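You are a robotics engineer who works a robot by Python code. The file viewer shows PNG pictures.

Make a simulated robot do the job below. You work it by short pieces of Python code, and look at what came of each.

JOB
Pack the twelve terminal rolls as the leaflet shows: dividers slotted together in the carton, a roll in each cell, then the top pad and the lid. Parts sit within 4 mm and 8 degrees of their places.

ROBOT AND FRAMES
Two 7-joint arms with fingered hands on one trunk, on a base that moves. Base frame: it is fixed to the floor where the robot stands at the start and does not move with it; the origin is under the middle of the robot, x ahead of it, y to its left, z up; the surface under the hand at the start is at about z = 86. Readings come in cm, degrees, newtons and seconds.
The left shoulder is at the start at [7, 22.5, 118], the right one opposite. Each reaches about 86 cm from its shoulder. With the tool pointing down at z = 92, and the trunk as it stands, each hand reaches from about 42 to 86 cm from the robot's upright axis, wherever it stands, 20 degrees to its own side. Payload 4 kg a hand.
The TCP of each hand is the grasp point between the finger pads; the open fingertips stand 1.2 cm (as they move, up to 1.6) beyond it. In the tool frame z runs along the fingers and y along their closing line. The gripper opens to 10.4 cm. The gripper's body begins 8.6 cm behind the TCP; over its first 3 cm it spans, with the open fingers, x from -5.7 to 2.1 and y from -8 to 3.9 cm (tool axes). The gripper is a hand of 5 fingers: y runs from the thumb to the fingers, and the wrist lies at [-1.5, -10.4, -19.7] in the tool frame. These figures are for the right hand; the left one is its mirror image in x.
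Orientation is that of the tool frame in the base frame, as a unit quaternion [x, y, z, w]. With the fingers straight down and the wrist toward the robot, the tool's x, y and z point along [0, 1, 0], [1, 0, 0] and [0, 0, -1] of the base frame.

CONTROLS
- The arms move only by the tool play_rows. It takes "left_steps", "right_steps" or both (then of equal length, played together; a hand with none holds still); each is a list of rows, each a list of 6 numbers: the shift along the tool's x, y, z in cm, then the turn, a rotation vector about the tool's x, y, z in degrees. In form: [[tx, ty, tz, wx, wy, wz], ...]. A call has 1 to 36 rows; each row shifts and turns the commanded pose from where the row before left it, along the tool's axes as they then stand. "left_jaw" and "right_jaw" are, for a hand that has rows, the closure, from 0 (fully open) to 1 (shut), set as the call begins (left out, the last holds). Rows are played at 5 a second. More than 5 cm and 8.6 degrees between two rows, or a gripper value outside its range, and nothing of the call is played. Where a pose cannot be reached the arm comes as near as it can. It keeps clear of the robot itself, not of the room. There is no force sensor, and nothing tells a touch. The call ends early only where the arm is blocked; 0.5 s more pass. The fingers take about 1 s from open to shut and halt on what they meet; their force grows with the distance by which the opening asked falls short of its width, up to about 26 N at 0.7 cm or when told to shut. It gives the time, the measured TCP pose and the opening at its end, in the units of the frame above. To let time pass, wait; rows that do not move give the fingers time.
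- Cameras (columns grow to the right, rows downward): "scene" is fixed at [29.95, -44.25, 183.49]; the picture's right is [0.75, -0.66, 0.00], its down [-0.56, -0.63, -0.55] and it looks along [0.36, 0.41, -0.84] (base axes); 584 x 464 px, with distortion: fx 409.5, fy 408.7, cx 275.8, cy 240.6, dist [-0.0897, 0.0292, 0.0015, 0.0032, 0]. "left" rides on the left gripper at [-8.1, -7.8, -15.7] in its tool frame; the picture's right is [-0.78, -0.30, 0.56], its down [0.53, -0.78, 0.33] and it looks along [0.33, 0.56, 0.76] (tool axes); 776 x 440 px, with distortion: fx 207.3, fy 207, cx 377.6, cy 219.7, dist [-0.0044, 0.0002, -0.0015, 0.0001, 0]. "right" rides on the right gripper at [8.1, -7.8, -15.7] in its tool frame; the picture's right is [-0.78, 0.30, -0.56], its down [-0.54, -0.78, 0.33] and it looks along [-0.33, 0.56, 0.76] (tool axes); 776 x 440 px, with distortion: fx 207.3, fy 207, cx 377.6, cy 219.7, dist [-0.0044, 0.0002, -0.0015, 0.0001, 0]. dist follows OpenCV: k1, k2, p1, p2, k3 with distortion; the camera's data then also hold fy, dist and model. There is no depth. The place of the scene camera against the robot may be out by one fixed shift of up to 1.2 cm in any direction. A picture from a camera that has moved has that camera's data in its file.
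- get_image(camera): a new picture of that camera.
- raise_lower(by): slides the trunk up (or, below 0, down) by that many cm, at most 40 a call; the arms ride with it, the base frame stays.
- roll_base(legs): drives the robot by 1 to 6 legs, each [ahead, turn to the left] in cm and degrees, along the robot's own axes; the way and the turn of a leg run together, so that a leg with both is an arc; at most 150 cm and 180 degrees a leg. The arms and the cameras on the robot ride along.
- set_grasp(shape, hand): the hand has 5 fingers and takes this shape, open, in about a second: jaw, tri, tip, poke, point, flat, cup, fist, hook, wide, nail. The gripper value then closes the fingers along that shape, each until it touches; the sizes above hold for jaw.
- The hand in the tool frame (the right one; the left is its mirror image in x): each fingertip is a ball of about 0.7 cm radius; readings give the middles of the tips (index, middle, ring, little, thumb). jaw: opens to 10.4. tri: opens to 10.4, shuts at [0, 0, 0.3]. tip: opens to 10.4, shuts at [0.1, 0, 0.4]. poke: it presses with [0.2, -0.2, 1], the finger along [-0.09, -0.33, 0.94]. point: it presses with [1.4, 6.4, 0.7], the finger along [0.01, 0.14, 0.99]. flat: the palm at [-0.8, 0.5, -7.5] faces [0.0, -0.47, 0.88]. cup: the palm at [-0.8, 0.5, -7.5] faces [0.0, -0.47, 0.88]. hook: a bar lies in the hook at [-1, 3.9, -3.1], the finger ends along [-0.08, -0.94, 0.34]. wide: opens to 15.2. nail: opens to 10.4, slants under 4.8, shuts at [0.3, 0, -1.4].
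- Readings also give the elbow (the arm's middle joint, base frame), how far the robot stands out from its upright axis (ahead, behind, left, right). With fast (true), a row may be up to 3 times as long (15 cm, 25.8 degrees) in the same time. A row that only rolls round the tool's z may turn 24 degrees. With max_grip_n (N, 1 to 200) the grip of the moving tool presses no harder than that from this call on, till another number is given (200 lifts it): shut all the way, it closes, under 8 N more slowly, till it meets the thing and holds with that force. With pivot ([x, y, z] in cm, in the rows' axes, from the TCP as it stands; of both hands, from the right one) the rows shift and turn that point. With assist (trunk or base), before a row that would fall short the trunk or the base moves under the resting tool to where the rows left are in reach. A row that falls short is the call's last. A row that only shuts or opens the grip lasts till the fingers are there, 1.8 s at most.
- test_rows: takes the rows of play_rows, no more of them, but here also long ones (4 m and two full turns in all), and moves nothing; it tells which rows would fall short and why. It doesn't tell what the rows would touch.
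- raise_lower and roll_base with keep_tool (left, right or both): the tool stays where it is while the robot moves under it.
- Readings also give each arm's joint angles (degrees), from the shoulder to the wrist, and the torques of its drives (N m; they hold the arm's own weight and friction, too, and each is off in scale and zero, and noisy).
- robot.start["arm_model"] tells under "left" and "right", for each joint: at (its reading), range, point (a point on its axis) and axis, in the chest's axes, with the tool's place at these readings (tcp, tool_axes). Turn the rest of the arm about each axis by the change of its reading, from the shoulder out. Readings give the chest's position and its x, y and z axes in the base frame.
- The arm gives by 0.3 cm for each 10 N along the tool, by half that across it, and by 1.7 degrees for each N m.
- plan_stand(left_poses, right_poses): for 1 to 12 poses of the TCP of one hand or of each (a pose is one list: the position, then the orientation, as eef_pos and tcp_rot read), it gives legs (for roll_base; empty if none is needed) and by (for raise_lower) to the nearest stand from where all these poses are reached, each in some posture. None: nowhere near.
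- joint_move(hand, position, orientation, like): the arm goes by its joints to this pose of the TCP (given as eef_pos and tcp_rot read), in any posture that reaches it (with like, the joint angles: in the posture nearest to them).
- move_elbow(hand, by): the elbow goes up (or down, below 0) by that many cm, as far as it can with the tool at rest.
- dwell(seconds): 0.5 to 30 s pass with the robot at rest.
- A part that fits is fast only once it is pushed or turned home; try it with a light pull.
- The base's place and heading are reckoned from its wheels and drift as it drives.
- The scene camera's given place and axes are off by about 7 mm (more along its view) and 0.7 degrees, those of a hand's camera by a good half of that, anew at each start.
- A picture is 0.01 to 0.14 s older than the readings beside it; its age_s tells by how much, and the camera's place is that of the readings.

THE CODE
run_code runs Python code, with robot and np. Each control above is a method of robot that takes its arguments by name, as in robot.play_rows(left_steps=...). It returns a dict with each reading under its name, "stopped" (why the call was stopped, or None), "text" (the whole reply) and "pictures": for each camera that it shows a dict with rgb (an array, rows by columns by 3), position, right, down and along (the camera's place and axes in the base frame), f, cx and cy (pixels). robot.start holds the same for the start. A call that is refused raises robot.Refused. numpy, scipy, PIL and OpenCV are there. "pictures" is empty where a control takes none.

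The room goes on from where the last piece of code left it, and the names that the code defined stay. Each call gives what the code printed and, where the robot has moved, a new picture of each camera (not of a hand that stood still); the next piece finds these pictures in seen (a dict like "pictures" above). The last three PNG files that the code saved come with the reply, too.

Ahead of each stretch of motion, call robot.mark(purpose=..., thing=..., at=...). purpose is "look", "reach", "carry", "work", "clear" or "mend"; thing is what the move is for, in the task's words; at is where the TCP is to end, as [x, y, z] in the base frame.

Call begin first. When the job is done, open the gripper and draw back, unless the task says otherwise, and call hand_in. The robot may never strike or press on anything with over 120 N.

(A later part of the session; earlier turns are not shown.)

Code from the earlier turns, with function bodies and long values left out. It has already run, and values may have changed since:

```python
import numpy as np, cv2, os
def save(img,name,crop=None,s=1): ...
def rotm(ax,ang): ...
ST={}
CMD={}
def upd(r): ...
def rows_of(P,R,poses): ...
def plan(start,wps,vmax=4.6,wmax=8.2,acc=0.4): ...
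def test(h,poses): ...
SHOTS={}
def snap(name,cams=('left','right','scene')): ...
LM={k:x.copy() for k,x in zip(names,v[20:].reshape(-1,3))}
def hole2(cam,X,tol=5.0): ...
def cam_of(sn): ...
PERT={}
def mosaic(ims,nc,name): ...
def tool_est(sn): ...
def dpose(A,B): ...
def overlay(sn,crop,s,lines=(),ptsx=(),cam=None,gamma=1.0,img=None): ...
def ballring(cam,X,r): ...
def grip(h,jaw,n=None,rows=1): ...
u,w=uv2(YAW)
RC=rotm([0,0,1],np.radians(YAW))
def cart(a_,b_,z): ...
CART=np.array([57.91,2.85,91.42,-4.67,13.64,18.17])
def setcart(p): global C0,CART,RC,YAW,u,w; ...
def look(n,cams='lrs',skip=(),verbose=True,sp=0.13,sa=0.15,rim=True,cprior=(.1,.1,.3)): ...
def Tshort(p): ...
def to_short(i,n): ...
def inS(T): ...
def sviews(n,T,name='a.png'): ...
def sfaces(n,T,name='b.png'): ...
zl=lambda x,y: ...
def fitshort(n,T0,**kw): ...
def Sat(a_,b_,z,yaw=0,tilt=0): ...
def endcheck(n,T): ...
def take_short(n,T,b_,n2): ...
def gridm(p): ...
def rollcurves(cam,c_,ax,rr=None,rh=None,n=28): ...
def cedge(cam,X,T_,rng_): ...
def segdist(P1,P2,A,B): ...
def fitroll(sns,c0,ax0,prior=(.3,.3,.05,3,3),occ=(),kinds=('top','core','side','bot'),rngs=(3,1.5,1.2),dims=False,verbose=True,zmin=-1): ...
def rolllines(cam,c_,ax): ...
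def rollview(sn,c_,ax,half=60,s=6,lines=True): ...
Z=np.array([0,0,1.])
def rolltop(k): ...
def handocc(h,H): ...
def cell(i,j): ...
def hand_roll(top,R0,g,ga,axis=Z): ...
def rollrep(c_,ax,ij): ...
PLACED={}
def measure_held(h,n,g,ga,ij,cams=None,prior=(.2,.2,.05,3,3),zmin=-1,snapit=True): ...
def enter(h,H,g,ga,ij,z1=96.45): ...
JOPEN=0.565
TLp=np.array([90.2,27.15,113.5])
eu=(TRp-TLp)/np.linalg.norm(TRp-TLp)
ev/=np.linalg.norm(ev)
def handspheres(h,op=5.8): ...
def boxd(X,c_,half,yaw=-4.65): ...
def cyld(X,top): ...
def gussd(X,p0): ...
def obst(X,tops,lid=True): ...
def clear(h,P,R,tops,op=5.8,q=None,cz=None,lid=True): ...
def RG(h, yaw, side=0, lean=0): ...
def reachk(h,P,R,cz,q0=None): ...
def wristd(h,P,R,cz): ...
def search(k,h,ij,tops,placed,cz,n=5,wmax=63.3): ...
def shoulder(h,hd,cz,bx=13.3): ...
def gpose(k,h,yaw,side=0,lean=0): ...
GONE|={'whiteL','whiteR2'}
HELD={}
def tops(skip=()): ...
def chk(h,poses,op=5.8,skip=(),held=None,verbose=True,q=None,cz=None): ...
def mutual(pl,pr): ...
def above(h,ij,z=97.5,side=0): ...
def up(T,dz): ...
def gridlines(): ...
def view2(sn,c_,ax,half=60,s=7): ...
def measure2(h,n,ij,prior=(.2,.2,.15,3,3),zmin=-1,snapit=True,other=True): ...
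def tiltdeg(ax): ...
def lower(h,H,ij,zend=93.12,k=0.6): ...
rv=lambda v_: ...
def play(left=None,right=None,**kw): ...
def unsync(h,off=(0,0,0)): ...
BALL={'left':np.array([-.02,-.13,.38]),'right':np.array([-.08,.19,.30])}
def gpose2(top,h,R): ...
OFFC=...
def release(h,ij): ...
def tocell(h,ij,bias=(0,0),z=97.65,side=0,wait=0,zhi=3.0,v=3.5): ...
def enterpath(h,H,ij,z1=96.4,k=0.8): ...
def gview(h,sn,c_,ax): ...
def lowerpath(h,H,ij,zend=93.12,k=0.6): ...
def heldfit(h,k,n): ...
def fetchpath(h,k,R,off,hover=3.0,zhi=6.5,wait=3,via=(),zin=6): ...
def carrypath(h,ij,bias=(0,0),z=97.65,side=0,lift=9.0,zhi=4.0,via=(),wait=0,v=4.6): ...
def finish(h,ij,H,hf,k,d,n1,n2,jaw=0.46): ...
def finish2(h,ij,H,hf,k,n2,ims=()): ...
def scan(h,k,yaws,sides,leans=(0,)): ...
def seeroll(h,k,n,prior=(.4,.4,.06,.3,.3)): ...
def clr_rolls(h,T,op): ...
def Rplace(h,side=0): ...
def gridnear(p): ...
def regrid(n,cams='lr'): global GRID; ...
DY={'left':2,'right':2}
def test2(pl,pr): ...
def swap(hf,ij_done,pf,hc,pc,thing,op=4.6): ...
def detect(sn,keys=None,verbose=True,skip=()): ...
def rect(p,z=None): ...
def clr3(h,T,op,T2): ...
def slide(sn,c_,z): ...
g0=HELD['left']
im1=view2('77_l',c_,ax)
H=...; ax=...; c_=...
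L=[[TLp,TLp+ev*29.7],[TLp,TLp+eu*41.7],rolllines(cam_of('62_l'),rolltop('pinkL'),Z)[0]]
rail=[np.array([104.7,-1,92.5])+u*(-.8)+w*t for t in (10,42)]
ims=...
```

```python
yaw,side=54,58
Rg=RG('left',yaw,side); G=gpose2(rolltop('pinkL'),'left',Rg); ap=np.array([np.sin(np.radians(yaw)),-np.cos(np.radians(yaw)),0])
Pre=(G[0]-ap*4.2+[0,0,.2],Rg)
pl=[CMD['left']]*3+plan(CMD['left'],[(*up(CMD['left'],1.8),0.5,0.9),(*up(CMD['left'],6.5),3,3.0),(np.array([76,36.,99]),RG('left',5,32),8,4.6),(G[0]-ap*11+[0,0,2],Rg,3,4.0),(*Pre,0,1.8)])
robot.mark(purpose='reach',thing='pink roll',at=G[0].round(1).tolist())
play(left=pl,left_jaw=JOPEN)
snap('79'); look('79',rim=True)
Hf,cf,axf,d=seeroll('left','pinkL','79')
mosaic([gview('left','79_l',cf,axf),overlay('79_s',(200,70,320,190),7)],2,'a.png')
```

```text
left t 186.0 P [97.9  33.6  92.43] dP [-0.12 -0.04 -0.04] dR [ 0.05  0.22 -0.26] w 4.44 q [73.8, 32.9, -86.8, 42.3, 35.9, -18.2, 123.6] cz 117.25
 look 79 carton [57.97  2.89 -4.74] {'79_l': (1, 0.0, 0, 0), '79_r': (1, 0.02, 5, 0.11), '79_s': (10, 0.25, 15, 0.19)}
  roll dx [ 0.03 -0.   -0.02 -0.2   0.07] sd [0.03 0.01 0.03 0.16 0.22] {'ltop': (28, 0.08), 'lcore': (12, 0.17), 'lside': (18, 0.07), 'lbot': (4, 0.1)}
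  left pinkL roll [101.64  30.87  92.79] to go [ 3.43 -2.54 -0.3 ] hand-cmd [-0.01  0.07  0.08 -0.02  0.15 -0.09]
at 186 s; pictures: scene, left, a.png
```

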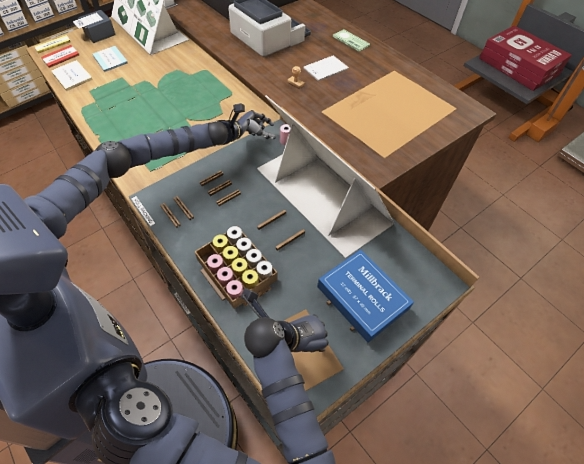

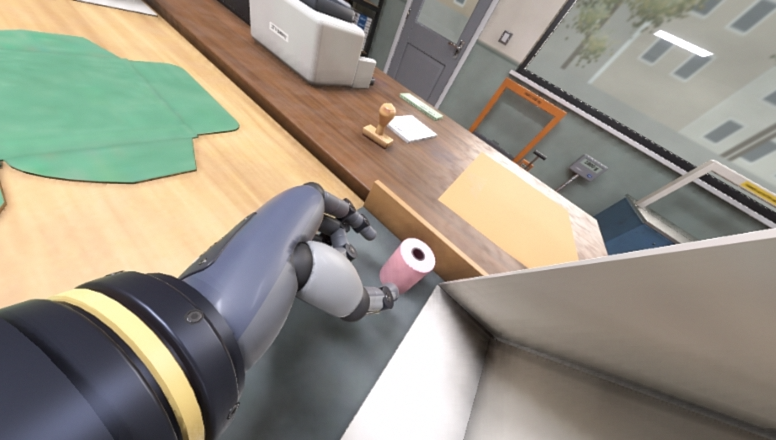

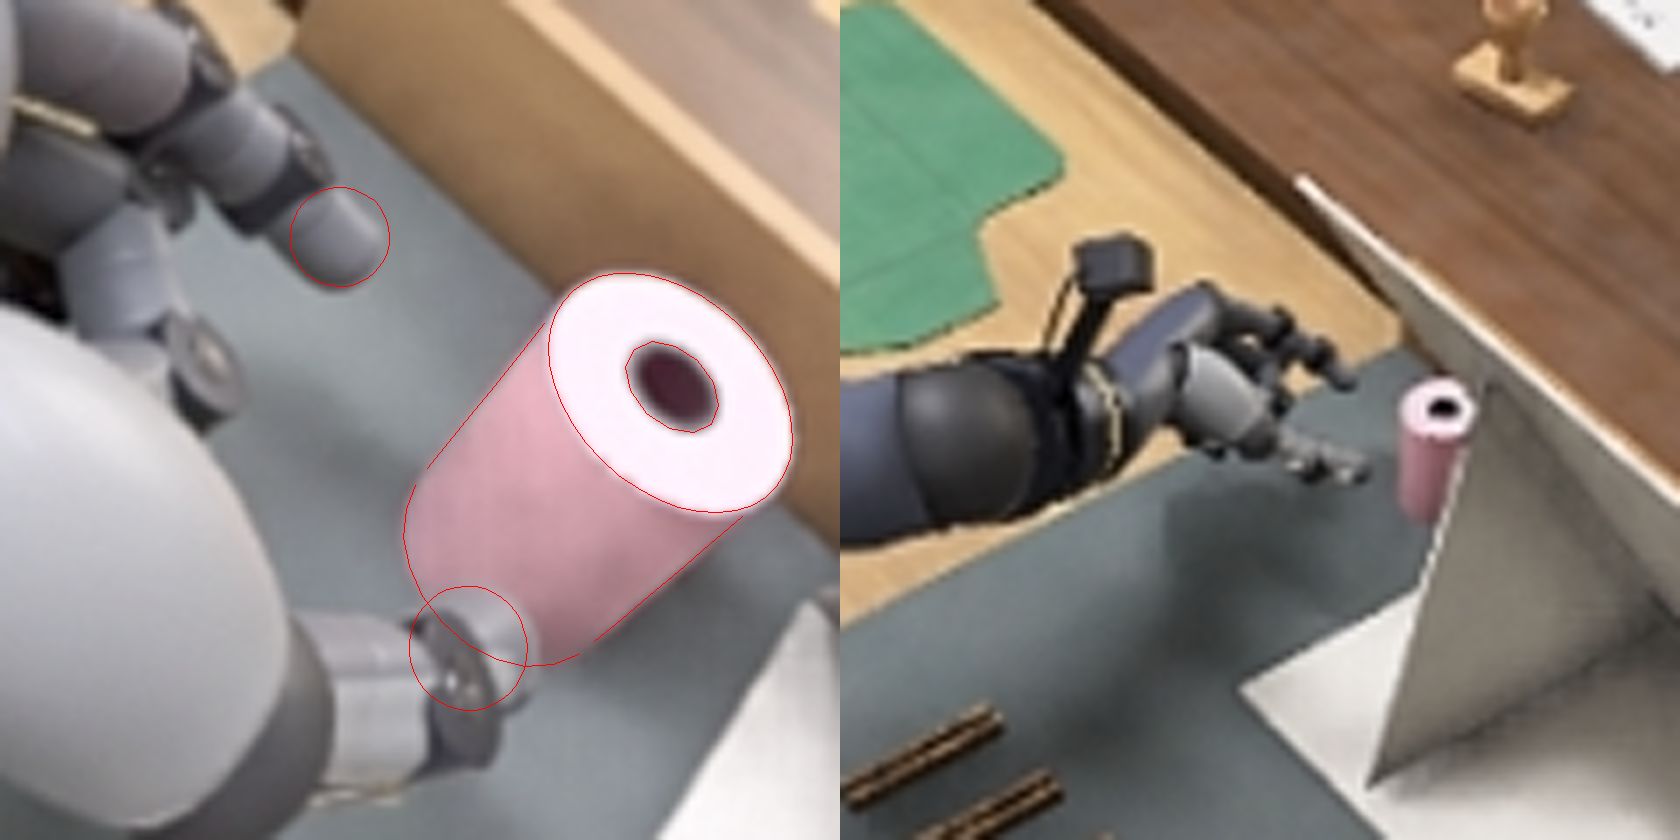

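```python
T=(CMD['left'][0]+d+[-.03,0,.02],CMD['left'][1])
play(left=plan(CMD['left'],[(CMD['left'][0]+d*.3,T[1],0.3,0.6),(*T,0,0.9)]),left_jaw=0.45)
GONE.add('pinkL'); snap('80'); PERT['80_l']=PERT['79_l'].copy()
Hf,cf,axf,d=seeroll('left','pinkL','80'); im1=gview('left','80_l',cf,axf)
if np.linalg.norm(d)<0.3:
    grip('left',1.0,8); snap('81'); PERT['81_l']=PERT['79_l'].copy()
    Hf,cf,axf=heldfit('left','pinkL','81'); mosaic([im1,gview('left','81_l',cf,axf)],2,'a.png')
else: save(im1,'a.png')
```

```text
left t 187.6 P [101.41  31.07  92.07] dP [-0.01 -0.03 -0.13] dR [ 0.05  0.22 -0.26] w 5.67 q [75.2, 16.4, -88.0, 14.2, 73.5, -11.4, 85.7] cz 117.25
  roll dx [ 0.13 -0.13 -0.1  -0.2   0.01] sd [0.04 0.01 0.05 0.27 0.26] {'ltop': (27, 0.09), 'lcore': (12, 0.04), 'lside': (8, 0.14)}
  left pinkL roll [101.74  30.74  92.71] to go [ 0.    0.02 -0.01] hand-cmd [ 0.13 -0.08 -0.01 -0.01  0.09 -0.07]
left t 189.3 P [101.41  31.1   92.04] dP [-0.01 -0.   -0.16] dR [ 0.05  0.22 -0.26] w 3.16 q [75.2, 16.4, -88.0, 14.1, 73.3, -11.4, 85.9] cz 117.24
  tips [-0.09, 2.28, 0.39] [1.01, -0.47, -5.34] [0.0, -2.54, 0.31]
  roll dx [ 0.16 -0.19 -0.15 -0.17  0.22] sd [0.05 0.01 0.07 0.6  0.72] {'ltop': (18, 0.06), 'lcore': (12, 0.03), 'lside': (3, 0.15)}
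  left holds (array([-0.63, -0.16,  0.07]), array([-0.85,  0.  , -0.53])) w 3.16 tilt 0.3
at 189 s; pictures: scene, left, a.png
```

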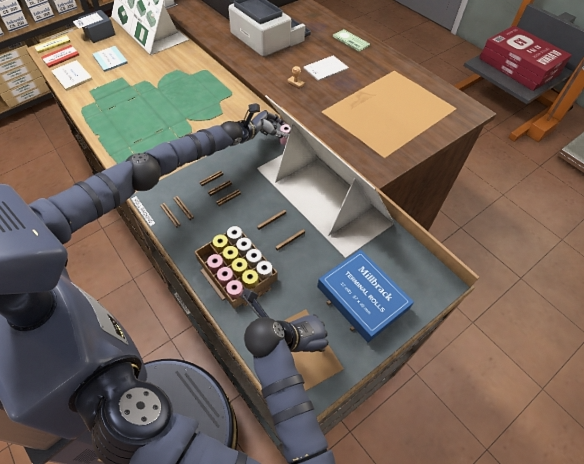

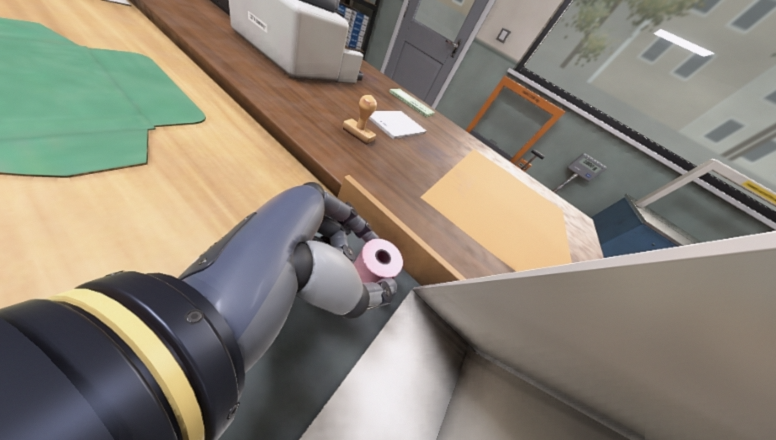

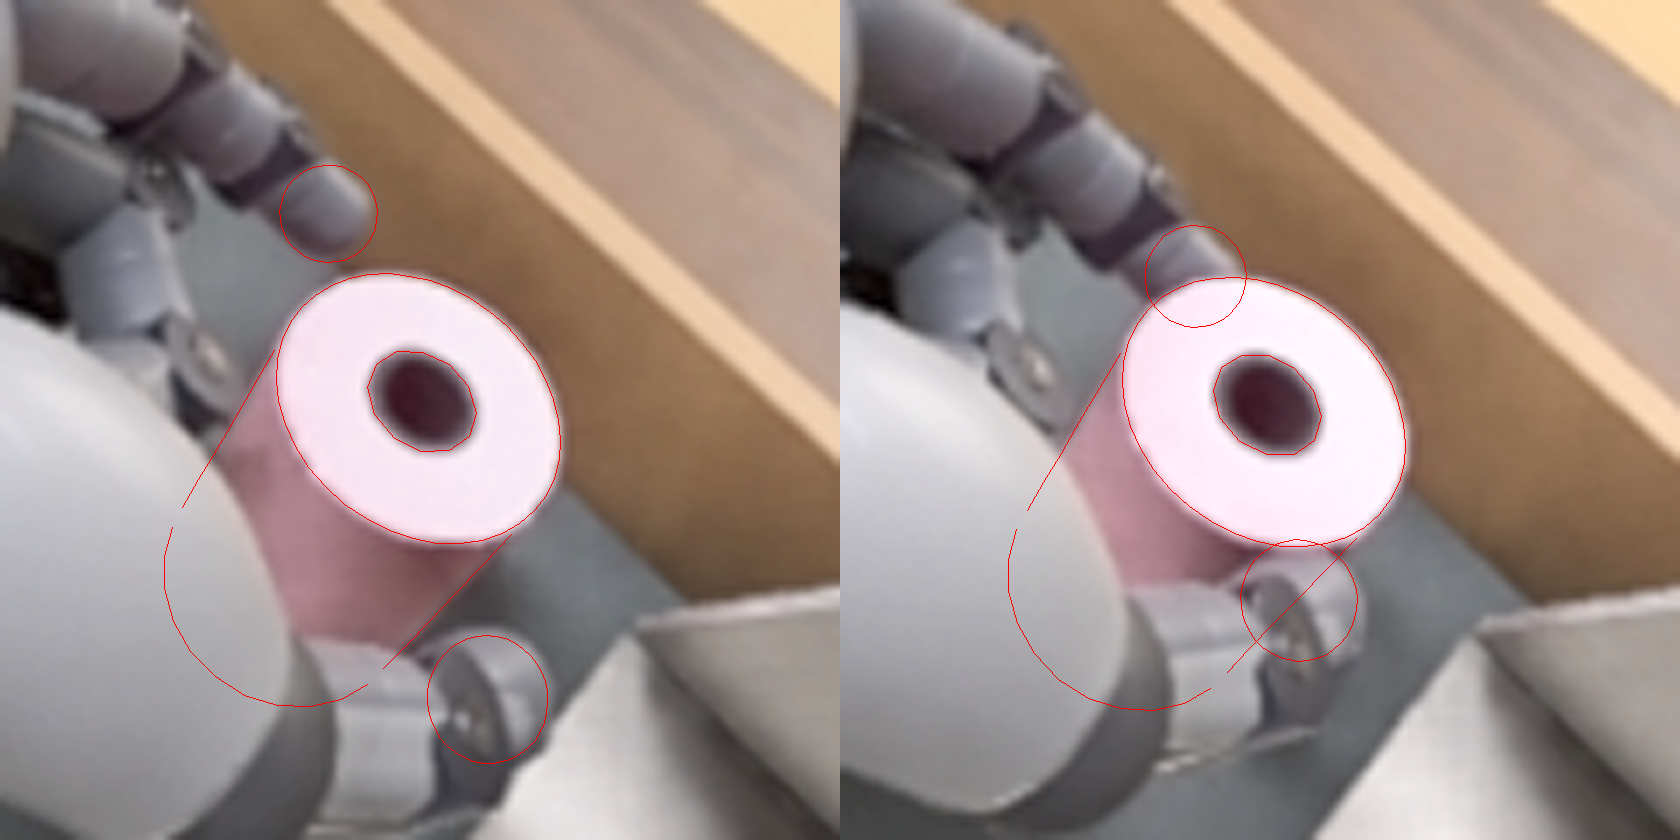

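```python
DY['left']=2
unsync('left',OFFC['left']+[0,-.03,.08]); S=CMD['left']; A=above('left',(2,0),97.75,58); A=(A[0]-u*.06+w*.06,A[1])
pl=plan(S,[(S[0]+[0,0,1.0]-ap*.4,S[1],0.4,0.7),(S[0]-ap*9+[0,0,3],S[1],3,2.5),(np.array([76,31.,100.5]),RG('left',5,58),8,4.6),(*up(A,3.6),2,4.0),(*A,0,1.1)])
q=chk('left',pl,4,held=HELD['left']); print(test('left',pl)[:300])
# seating: down 3 cm, then roll the hand upright about the pinch line while going down the rest
def seatpose(zt,side):
    R=Rplace('left',side); return gpose2(cart(*cell(2,0)[0],zt),'left',R)
for zt,sd in ((95.0,58),(94.5,50),(94,42),(93.5,35),(93.12,30)): print(zt,sd,clr_rolls('left',seatpose(zt,sd),4.0))
ps=plan(A,[(*seatpose(95,58),0,.8),(*seatpose(93.12,30),0,.8)]); chk('left',ps,4,q=q); print(test('left',(pl+ps)[-36:])[:300] if len(pl+ps)<=36 else len(pl+ps))
```

```text
left 21 rows; ik 0.02 margin 1.0 dq 30.6 clear (np.float64(2.08), 'panel') end (np.float64(2.58), '(1, 0)') held (np.float64(0.57), '(2, 1)') q [ 112.   50. -141.  105.    7.   44.  133.]
every row is in reach
left fingertips at the last pose, as now bent (base frame): [[55.7, 8.4, 96.9], [57.8, 14.0, 99.1], [58.7, 15.2, 98.1], [59.4, 16.0, 97.5], [52.5, 12.1, 96.9]]
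95.0 58 [(0.27, '(1, 0)'), (1.03, '(2, 1)'), (1.16, 'carton')]
94.5 50 [(0.48, '(1, 0)'), (0.75, '(2, 1)'), (0.94, '(1, 1)')]
94 42 [(0.29, '(1, 0)'), (0.61, '(2, 1)'), (0.7, '(1, 1)')]
93.5 35 [(0.13, '(1, 0)'), (0.5, '(1, 1)'), (0.6, '(2, 1)')]
93.12 30 [(0.05, '(1, 0)'), (0.25, 'carton'), (0.32, '(1, 1)')]
left 24 rows; ik 0.01 margin 1.0 dq 3.2 clear (np.float64(0.05), '(1, 0)') end (np.float64(0.05), '(1, 0)') held  q [ 121.   47. -146.  118.  -22.   18.  146.]
45
at 189 s; pictures: scene
```

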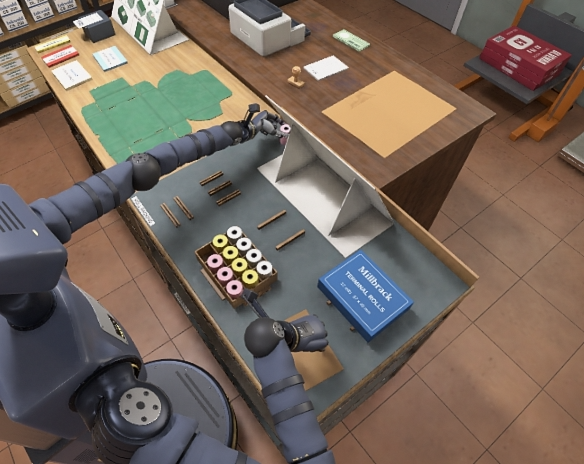

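```python
ps=[seatpose(96.4,58),seatpose(95,58),seatpose(94.5,50),seatpose(94,42),seatpose(93.5,35),seatpose(93.12,30),up(seatpose(93.12,30),3),up(seatpose(93.12,30),7)]
r=robot.test_rows(left_steps=rows_of(*CMD['left'],pl+ps)); print(r['text']); print([k for k in r])
```

```text
every row is in reach
left fingertips at the last pose, as now bent (base frame): [[55.7, 8.3, 99.2], [56.5, 12.8, 103.7], [57.6, 14.1, 103.5], [58.5, 15.1, 103.5], [52.4, 12.0, 99.3]]
['stopped', 'text', 'every row is in reach', 'left fingertips at the last pose, as now bent (base frame)', 'pictures']
at 189 s; pictures: scene
```

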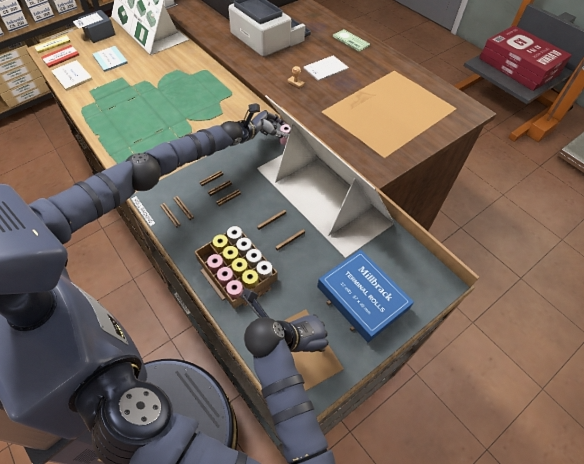

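```python
robot.mark(purpose='carry',thing='pink roll',at=A[0].round(1).tolist())
play(left=pl)
for ij in ((2,1),(2,3)):
    X=cart(*cell(*ij)[0],93.15); h=hole2(cam_of('80_s') if False else cam_of('79_s'),X)
    if h is not None: print(ij,(h[3]-X)@RC)
H,c_,ax,e=measure2('left','82',(2,0),prior=(.15,.15,.1,1,1))
occ=handocc('left',H)+[(X-Z*1.8,X-Z*5,2.15) for X in PLACED.values()]
c2,ax2=fitroll(['82_l','82_s'],c_,ax,prior=(.15,.15,.1,1,1),occ=occ); rollrep(c2,ax2,(2,0))
mosaic([view2('82_l',c2,ax2),view2('82_s',c2,ax2,half=30,s=14)],2,'a.png')
```

```text
left t 193.9 P [54.31 10.37 96.99] dP [-0.04  0.1  -0.26] dR [0.03 0.23 0.15] w 3.05 q [105.5, 54.5, -130.3, 104.9, -4.7, 43.8, 143.0] cz 116.87
(2, 1) [0.07 0.11 0.  ]
(2, 3) [-0.11 -0.1   0.  ]
 look 82 carton [57.93  2.9  -4.86] {'82_l': (5, 0.09, 4, 0.22), '82_r': (1, 0.01, 3, 0.05), '82_s': (7, 0.25, 12, 0.16)}
  hand-cmd [-0.09  0.02 -0.   -0.22  0.08  0.17]
  roll dx [-0.05  0.03 -0.05 -0.02 -0.95] sd [0.01 0.05 0.06 0.68 0.64] {'ltop': (16, 0.11), 'lcore': (12, 0.07), 'lside': (3, 0.7)}
  top [-4.72  6.9  97.7 ] bottom-cell [-0.1   0.06] bottom z 92.0 tilt [-0.89  0.16] cell [-4.54  6.82] [4.26 4.23]
  held (array([-0.6 , -0.22,  0.11]), array([-0.85, -0.01, -0.52]))
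  roll dx [ 0.01 -0.02 -0.01 -0.02  0.25] sd [0.01 0.02 0.02 0.42 0.43] {'ltop': (16, 0.11), 'lcore': (12, 0.08), 'lside': (3, 0.72), 'stop': (20, 0.08), 'sside': (8, 0.76), 'sbot': (8, 0.08)}
  top [-4.72  6.89 97.69] bottom-cell [-0.11  0.04] bottom z 91.99 tilt [-0.64  0.2 ] cell [-4.54  6.82] [4.26 4.23]
at 194 s; pictures: scene, left, a.png
```

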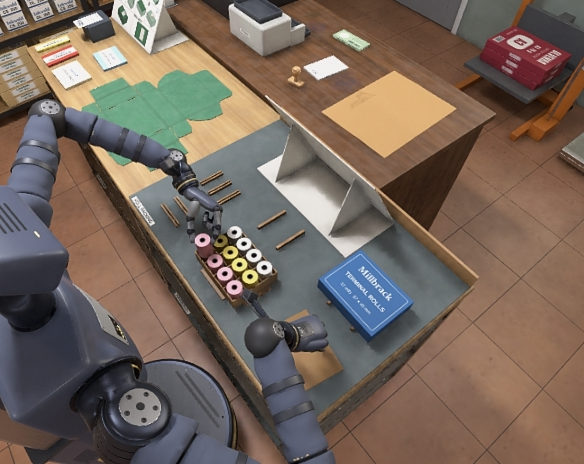

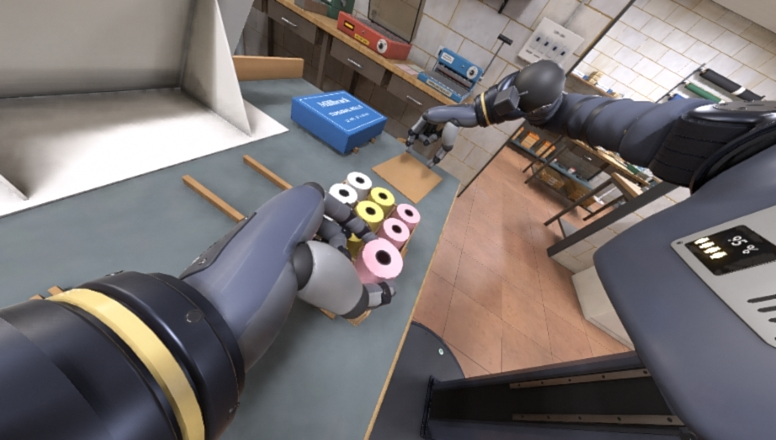

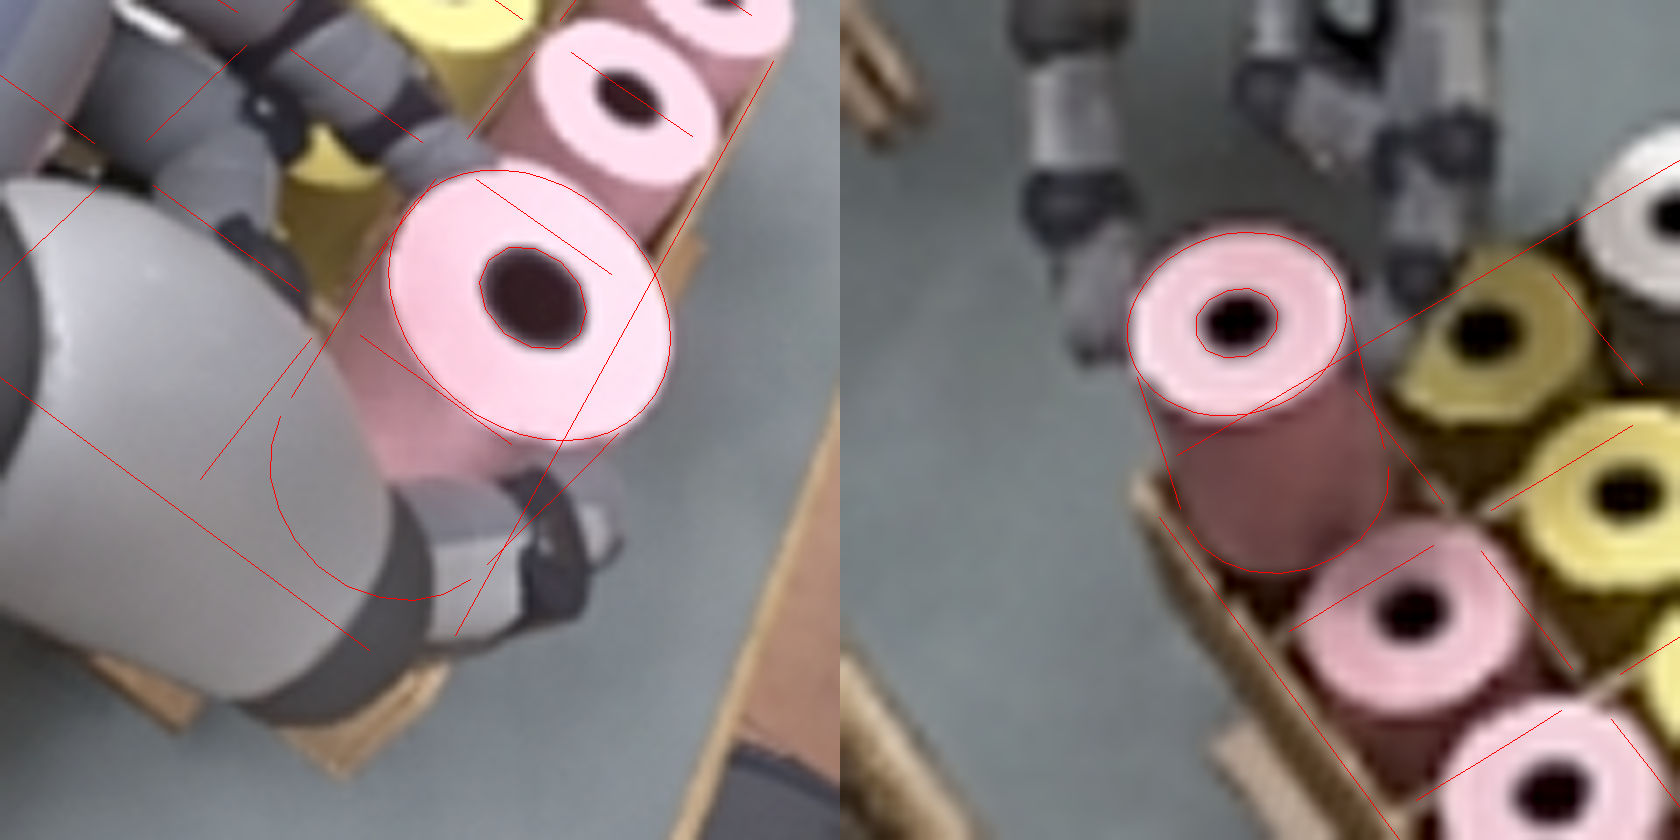

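```python
p=CART.copy(); p[[0,1,3]]=[57.97,2.895,-4.72]; setcart(p)
d_=list(look.__defaults__); d_[-1]=(.01,.01,.03); look.__defaults__=tuple(d_); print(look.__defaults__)
HELD['left']=((c2-H[0])@H[1],ax2@H[1]); g0=HELD['left']; rollrep(c2,ax2,(2,0))
play(left=enterpath('left',H,(2,0)))
H,c_,ax,e=measure2('left','83',(2,0),prior=(.15,.15,.1,1,1),zmin=91.5)
occ=handocc('left',H)+[(X-Z*1.8,X-Z*5,2.15) for X in PLACED.values()]
c2,ax2=fitroll(['83_l','83_s'],c_,ax,prior=(.15,.15,.1,1,1),occ=occ,zmin=91.5); rollrep(c2,ax2,(2,0))
mosaic([view2('83_l',c2,ax2),view2('83_s',c2,ax2,half=30,s=14)],2,'a.png')
```

```text
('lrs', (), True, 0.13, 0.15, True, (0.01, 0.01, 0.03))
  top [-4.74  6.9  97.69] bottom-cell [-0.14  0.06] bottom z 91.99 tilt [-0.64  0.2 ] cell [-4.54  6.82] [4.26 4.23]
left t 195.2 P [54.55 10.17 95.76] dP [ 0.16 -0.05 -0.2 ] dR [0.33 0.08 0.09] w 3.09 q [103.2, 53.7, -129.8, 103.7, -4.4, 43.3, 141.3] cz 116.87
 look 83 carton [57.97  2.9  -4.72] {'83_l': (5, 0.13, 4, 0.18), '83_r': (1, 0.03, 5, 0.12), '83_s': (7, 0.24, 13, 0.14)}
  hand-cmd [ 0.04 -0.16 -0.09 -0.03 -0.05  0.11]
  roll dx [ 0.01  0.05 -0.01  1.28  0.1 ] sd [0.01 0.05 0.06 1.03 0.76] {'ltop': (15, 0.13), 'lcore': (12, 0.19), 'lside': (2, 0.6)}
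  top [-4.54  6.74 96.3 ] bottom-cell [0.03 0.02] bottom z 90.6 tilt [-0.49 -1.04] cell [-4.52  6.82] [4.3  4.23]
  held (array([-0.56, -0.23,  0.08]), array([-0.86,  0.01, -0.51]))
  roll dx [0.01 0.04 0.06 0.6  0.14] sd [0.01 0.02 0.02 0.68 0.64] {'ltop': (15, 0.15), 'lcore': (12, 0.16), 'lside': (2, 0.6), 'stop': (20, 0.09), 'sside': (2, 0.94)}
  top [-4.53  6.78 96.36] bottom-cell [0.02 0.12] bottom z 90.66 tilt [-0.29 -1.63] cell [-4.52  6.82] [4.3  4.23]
at 195 s; pictures: scene, left, a.png
```

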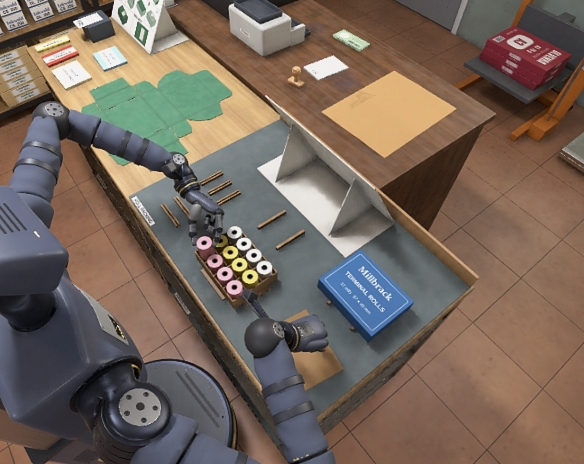

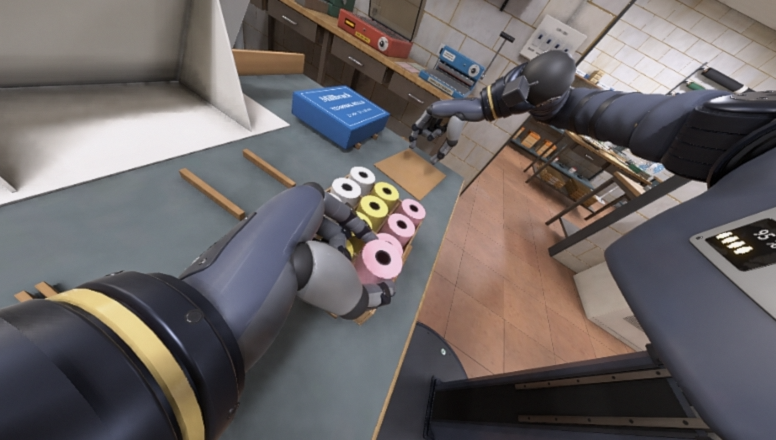

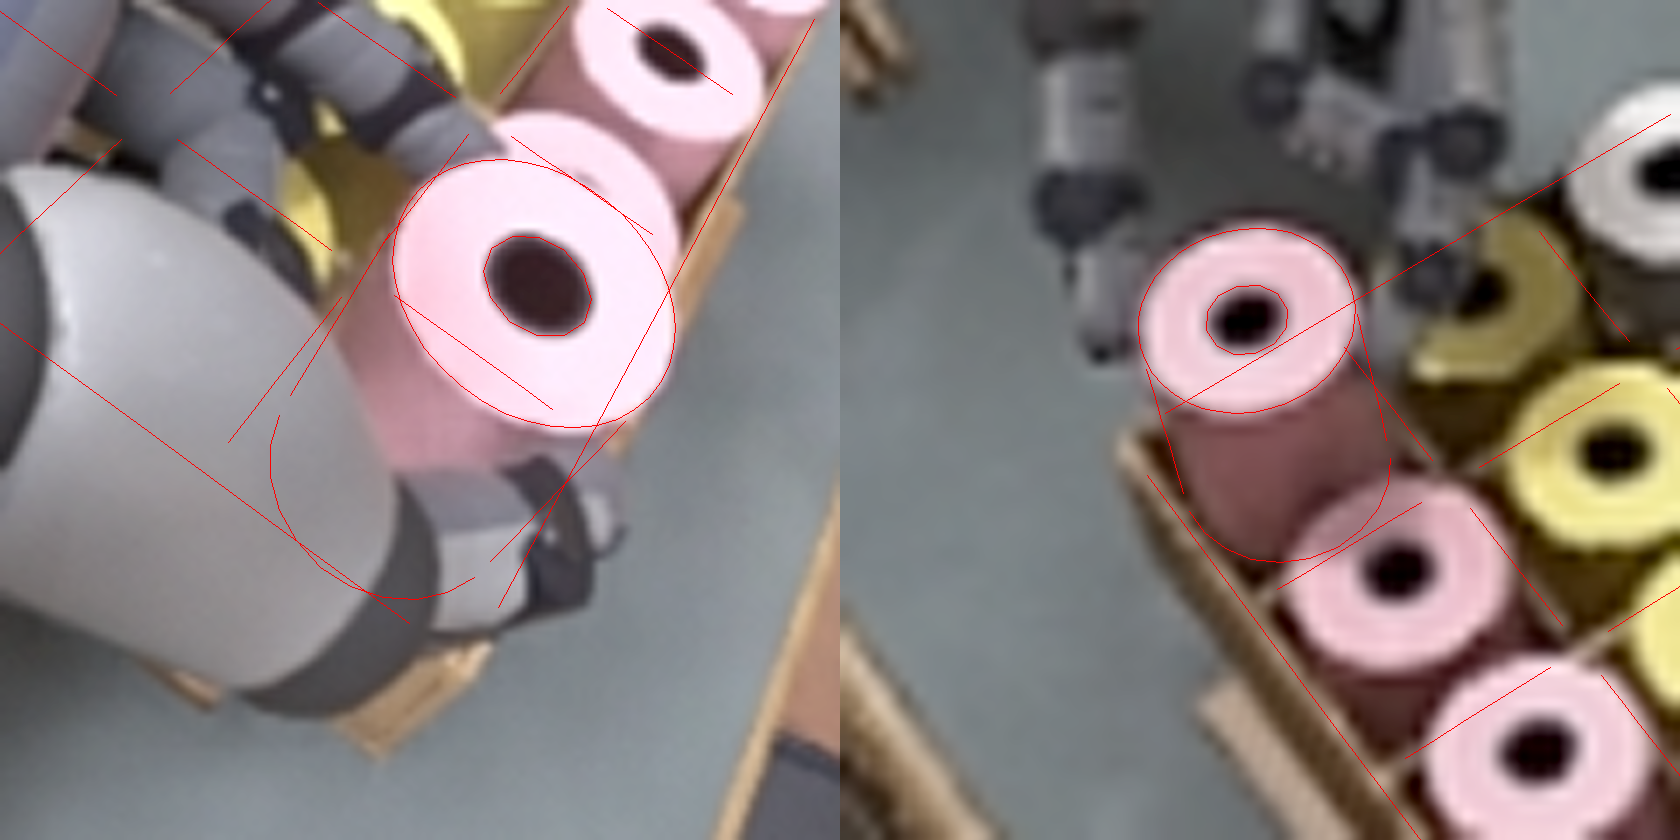

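```python
g=(c2-H[0])@H[1]; ga=ax2@H[1]; dep=(g-BALL['left'])@ga; b=g-dep*ga; print(dep,b)
CMD['left']=(CMD['left'][0]+.6*(H[0]-CMD['left'][0]),CMD['left'][1]); S=CMD['left']; cc=cell(2,0)[0]
def sp(zt,ds):
    R=S[1]@rotm([0,1,0],np.radians(ds)); return cart(*cc,zt-dep)-R@b,R
print(np.degrees(np.arccos(-sp(93,28)[1][2,2])))
ps=plan(S,[(*sp(95.0,0),0.3,0.6),(*sp(94.1,15),0.3,2.4),(*sp(93.15,28),0,2.0)])
print(len(ps),min(clr_rolls('left',p,4.0)[0] for p in ps),test('left',ps)[:60])
play(left=ps,left_jaw=1.0,max_grip_n=3)
HELD['left']=(b+dep*(Z@CMD['left'][1]),Z@CMD['left'][1])
H,c_,ax,e=measure2('left','84',(2,0),prior=(.2,.2,.2,2,2),zmin=91.5)
occ=handocc('left',H)+[(X-Z*1.8,X-Z*5,2.15) for X in PLACED.values()]
c2,ax2=fitroll(['84_l','84_s'],c_,ax,prior=(.15,.15,.1,1,1),occ=occ,zmin=91.5); rollrep(c2,ax2,(2,0))
mosaic([view2('84_l',c2,ax2),view2('84_s',c2,ax2,half=30,s=14)],2,'a.png')
```

```text
0.675961308959512 [-0.01 -0.27  0.36]
30.19922894461584
10 (0.09, '(1, 0)') every row is in reach
left fingertips at the last pose, as n
left t 197.5 P [54.47 10.18 92.7 ] dP [ 0.12  0.18 -0.08] dR [ 0.37 -0.1  -0.06] w 3.36 q [121.0, 46.8, -145.6, 117.6, -22.3, 18.3, 147.2] cz 116.87
 look 84 carton [57.97  2.89 -4.72] {'84_l': (5, 0.14, 7, 0.05), '84_r': (1, 0.03, 4, 0.19), '84_s': (8, 0.24, 12, 0.15)}
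  hand-cmd [ 0.12  0.05  0.07  0.26 -0.32 -0.2 ]
  roll dx [-0.03 -0.2  -0.05  1.57 -4.09] sd [0.02 0.03 0.08 1.37 1.21] {'ltop': (17, 0.1), 'lcore': (12, 0.1), 'lside': (2, 0.18)}
  top [-4.42  6.68 93.17] bottom-cell [0.54 0.08] bottom z 87.49 tilt [-4.24 -2.18] cell [-4.54  6.82] [4.26 4.23]
  held (array([-0.46, -0.14, -0.1 ]), array([-0.56, -0.02, -0.83]))
  roll dx [-0.02  0.03  0.08  0.05  0.11] sd [0.01 0.02 0.03 0.76 0.75] {'ltop': (17, 0.1), 'lcore': (12, 0.11), 'lside': (2, 0.24), 'stop': (19, 0.13), 'sside': (2, 0.32)}
  top [-4.44  6.72 93.25] bottom-cell [0.51 0.12] bottom z 87.57 tilt [-4.12 -2.22] cell [-4.54  6.82] [4.26 4.23]
at 198 s; pictures: scene, left, a.png
```

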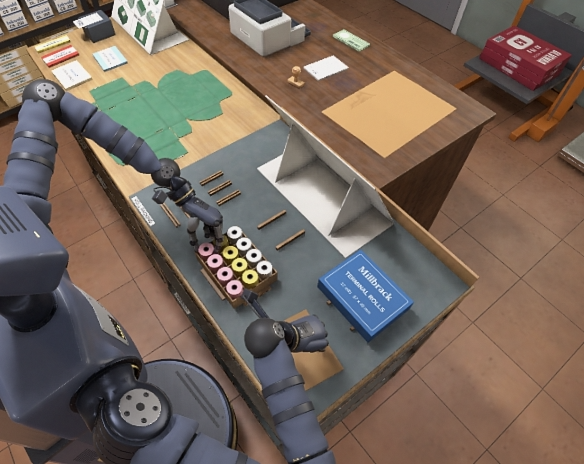

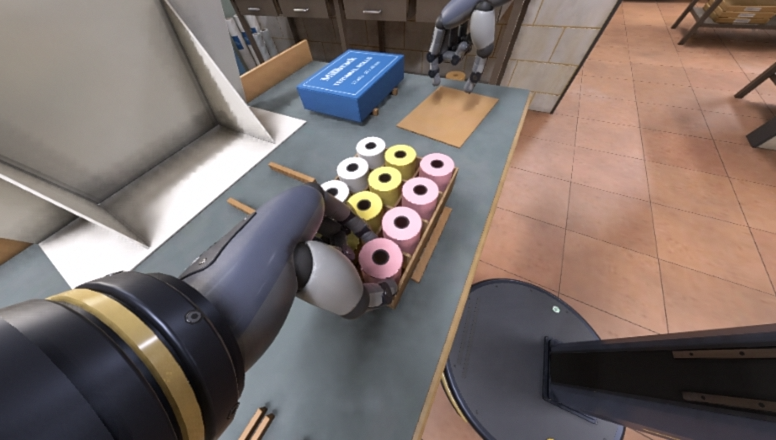

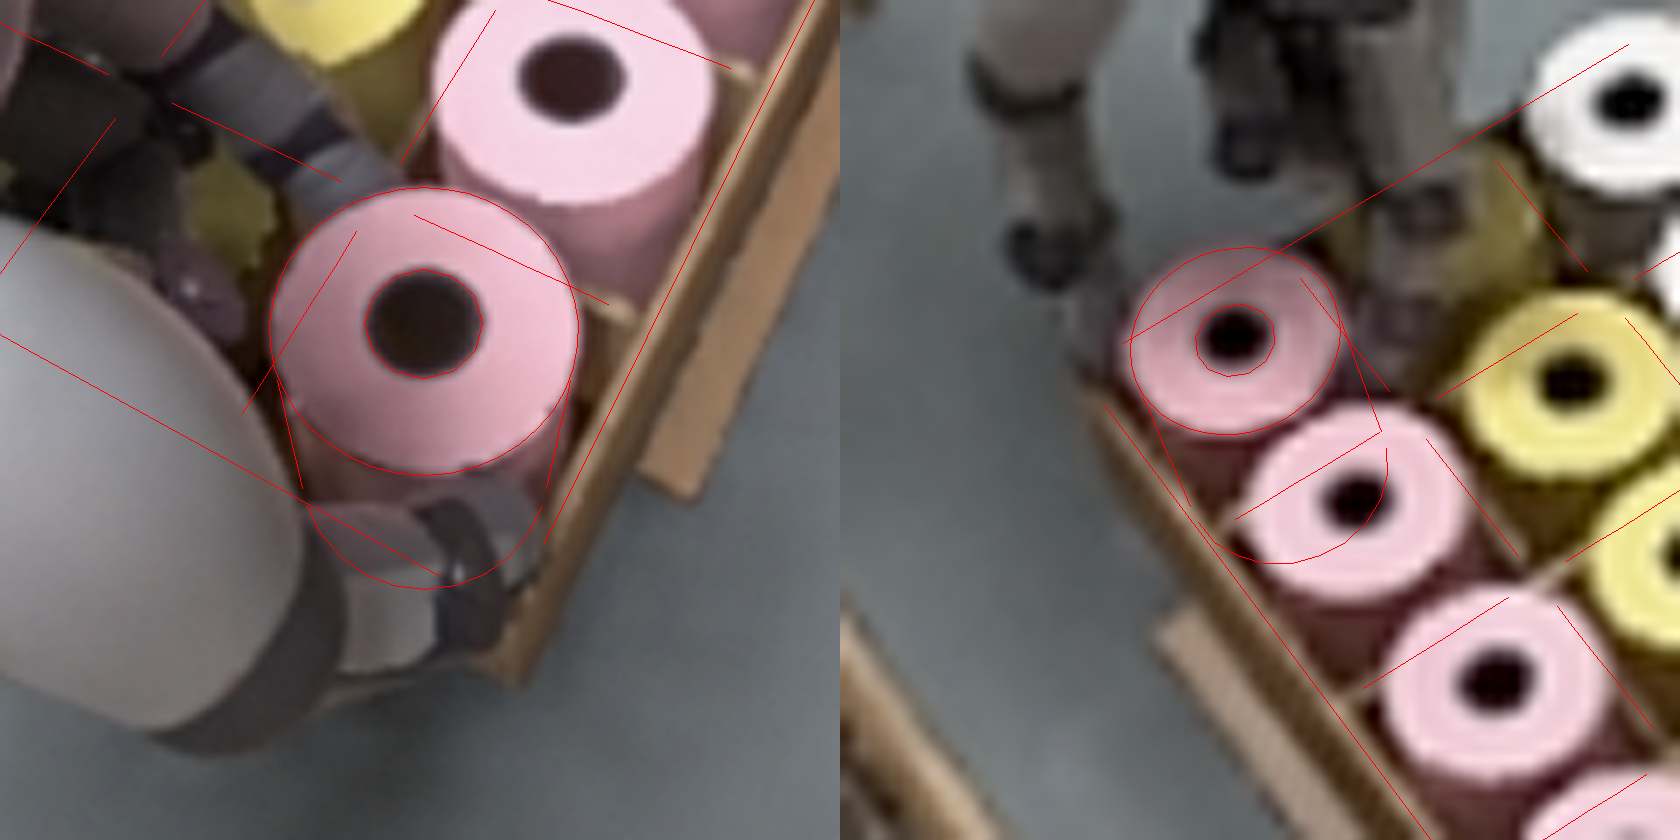

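```python
PLACED[(2,0)]=cart(*cell(2,0)[0],93.11)
unsync('left',OFFC['left']); S=CMD['left']; Pk=(np.array([57,25.,99.5]),RG('left',-50,35))
pl=[S]*3+plan(S,[(*up(S,1.8),0.5,0.9),(*up(S,5.5),2.5,2.5),(*Pk,0,3.5)])
print(test('left',pl)[:200])
robot.mark(purpose='clear',thing='pink roll',at=Pk[0].round(1).tolist())
play(left=pl,left_jaw=JOPEN)
robot.mark(purpose='reach',thing='top pad',at=[55.6,-25.1,87.6])
r=upd(robot.set_grasp(shape='wide',hand='right')); print(r['text'])
snap('85'); look('85')
```

```text
every row is in reach
left fingertips at the last pose, as now bent (base frame): [[58.4, 23.1, 99.1], [59.8, 27.7, 103.3], [60.9, 29.0, 103.0], [61.9, 30.0, 102.8], [55.2, 27.0, 99.1]]
left t 201.2 P [57.06 25.04 99.34] dP [ 0.06  0.04 -0.16] dR [-0.13 -0.14 -0.11] w 4.36 q [116.8, 69.9, -128.3, 100.5, -32.7, 58.5, 147.6] cz 117.28
t: 202.1
left_eef_pos: [56.89, 24.99, 99.42]
left_tcp_rot: [0.897, 0.325, -0.282, 0.104]
left_gripper_width: 4.36
left_shape: tip
left_fingertips: [[-0.02, 2.89, 0.5], [0.94, -0.35, -4.84], [2.5, -0.65, -5.57], [3.66, -0.87, -6.18], [0.0, -3.15, 0.31]]
left_joint angles: [117.0, 69.9, -128.4, 100.5, -32.7, 58.6, 147.7]
left_joint torques: [10.0, -5.65, 6.51, -0.43, 0.75, -0.1, -0.01]
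left_elbow: [32.03, 53.24, 122.05]
right_eef_pos: [56.0, -24.82, 92.41]
right_tcp_rot: [0.781, 0.625, 0.0, -0.002]
right_gripper_width: 15.02
right_shape: wide
right_fingertips: [[0.59, 8.14, -1.28], [-1.14, 7.69, -0.98], [-2.81, 7.49, -1.09], [-4.59, 6.99, -2.92], [-0.09, -8.16, -1.36]]
right_joint angles: [56.7, 67.0, -65.5, 139.4, -139.4, 89.0, -99.6]
right_joint torques: [10.45, 3.53, 5.6, 1.23, -0.82, -0.12, -0.13]
right_elbow: [32.67, -52.38, 110.07]
trunk travel left (down, up): [-66.6, 27.4]
robot x, y, heading: [13.07, -0.14, -0.1]
stands out: [53.0, 27.0, 60.2, 58.9]
chest position: [13.08, -0.12, 117.28]
chest axes: [[1.0, -0.0015, -0.0002], [0.0015, 1.0, 0.0], [0.0002, 0.0, 1.0]]
 look 85 carton [57.96  2.89 -4.73] {'85_l': (9, 0.8, 10, 0.12), '85_r': (1, 0.0, 3, 0.13), '85_s': (9, 0.4, 15, 0.15)}
at 202 s; pictures: scene, right, left
```

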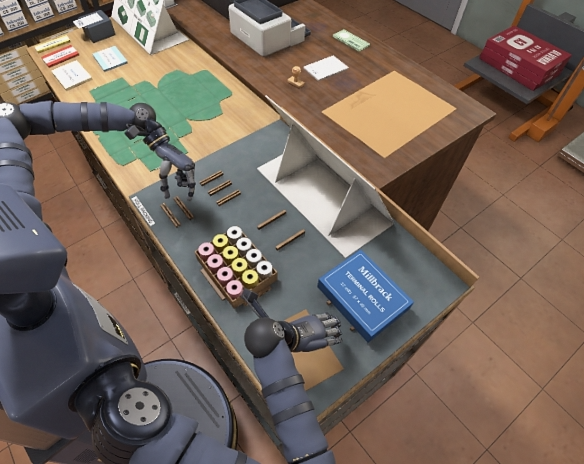

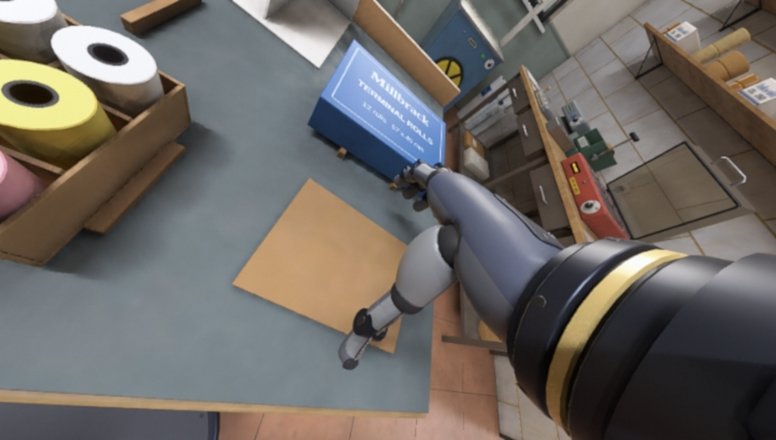

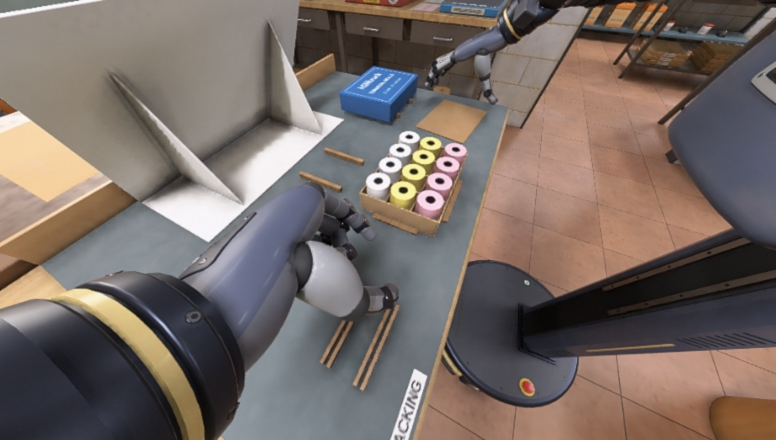

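```python
for ij in sorted(PLACED):
    X=cart(*cell(*ij)[0],93.15); hs=[(s,hole2(cam_of(s),X)) for s in ('85_l','85_s')]
    if all(h is not None for s,h in hs):
        A=[];b_=[]
        for s,h in hs:
            p=cam_of(s)['position']; dd=h[3]-p; dd/=np.linalg.norm(dd); M=np.eye(3)-np.outer(dd,dd); A.append(M); b_.append(M@p)
        Xt=np.linalg.solve(sum(A),sum(b_)); print(ij,(Xt-X)@RC)
    else: print(ij,[h is not None for s,h in hs])
tp=np.array(ST['right_fingertips']); H=tool_est('85_r')
def tipsL(sn,H,tp): return [ballring(cam_of(sn),H[0]+H[1]@t,0.7) for t in tp]
mosaic([overlay('85_l',(400,10,540,130),6),overlay('85_l',(400,10,540,130),6,tipsL('85_l',H,tp)),overlay('85_r',(330,140,470,260),6,tipsL('85_r',H,tp),gamma=.8),overlay('85_r',(300,270,440,390),6,tipsL('85_r',H,tp),gamma=.8)],2,'a.png')
save(SHOTS['85_l']['rgb'],'b.png',(345,115,485,245),7)
```

```text
(0, 0) [-0.02  0.03  0.02]
(0, 1) [-0.04 -0.05  0.  ]
(0, 2) [ 0.01 -0.01 -0.  ]
(0, 3) [ 0.04  0.02 -0.01]
(1, 0) [0.07 0.1  0.  ]
(1, 1) [ 0.15 -0.12  0.01]
(1, 2) [-0.01 -0.06  0.01]
(1, 3) [ 0.16  0.06 -0.01]
(2, 0) [ 0.15  0.07 -0.01]
(2, 1) [0.09 0.11 0.  ]
(2, 2) [ 0.09 -0.04 -0.02]
(2, 3) [-0.1  -0.09 -0.01]
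at 202 s; pictures: a.png, b.png
```

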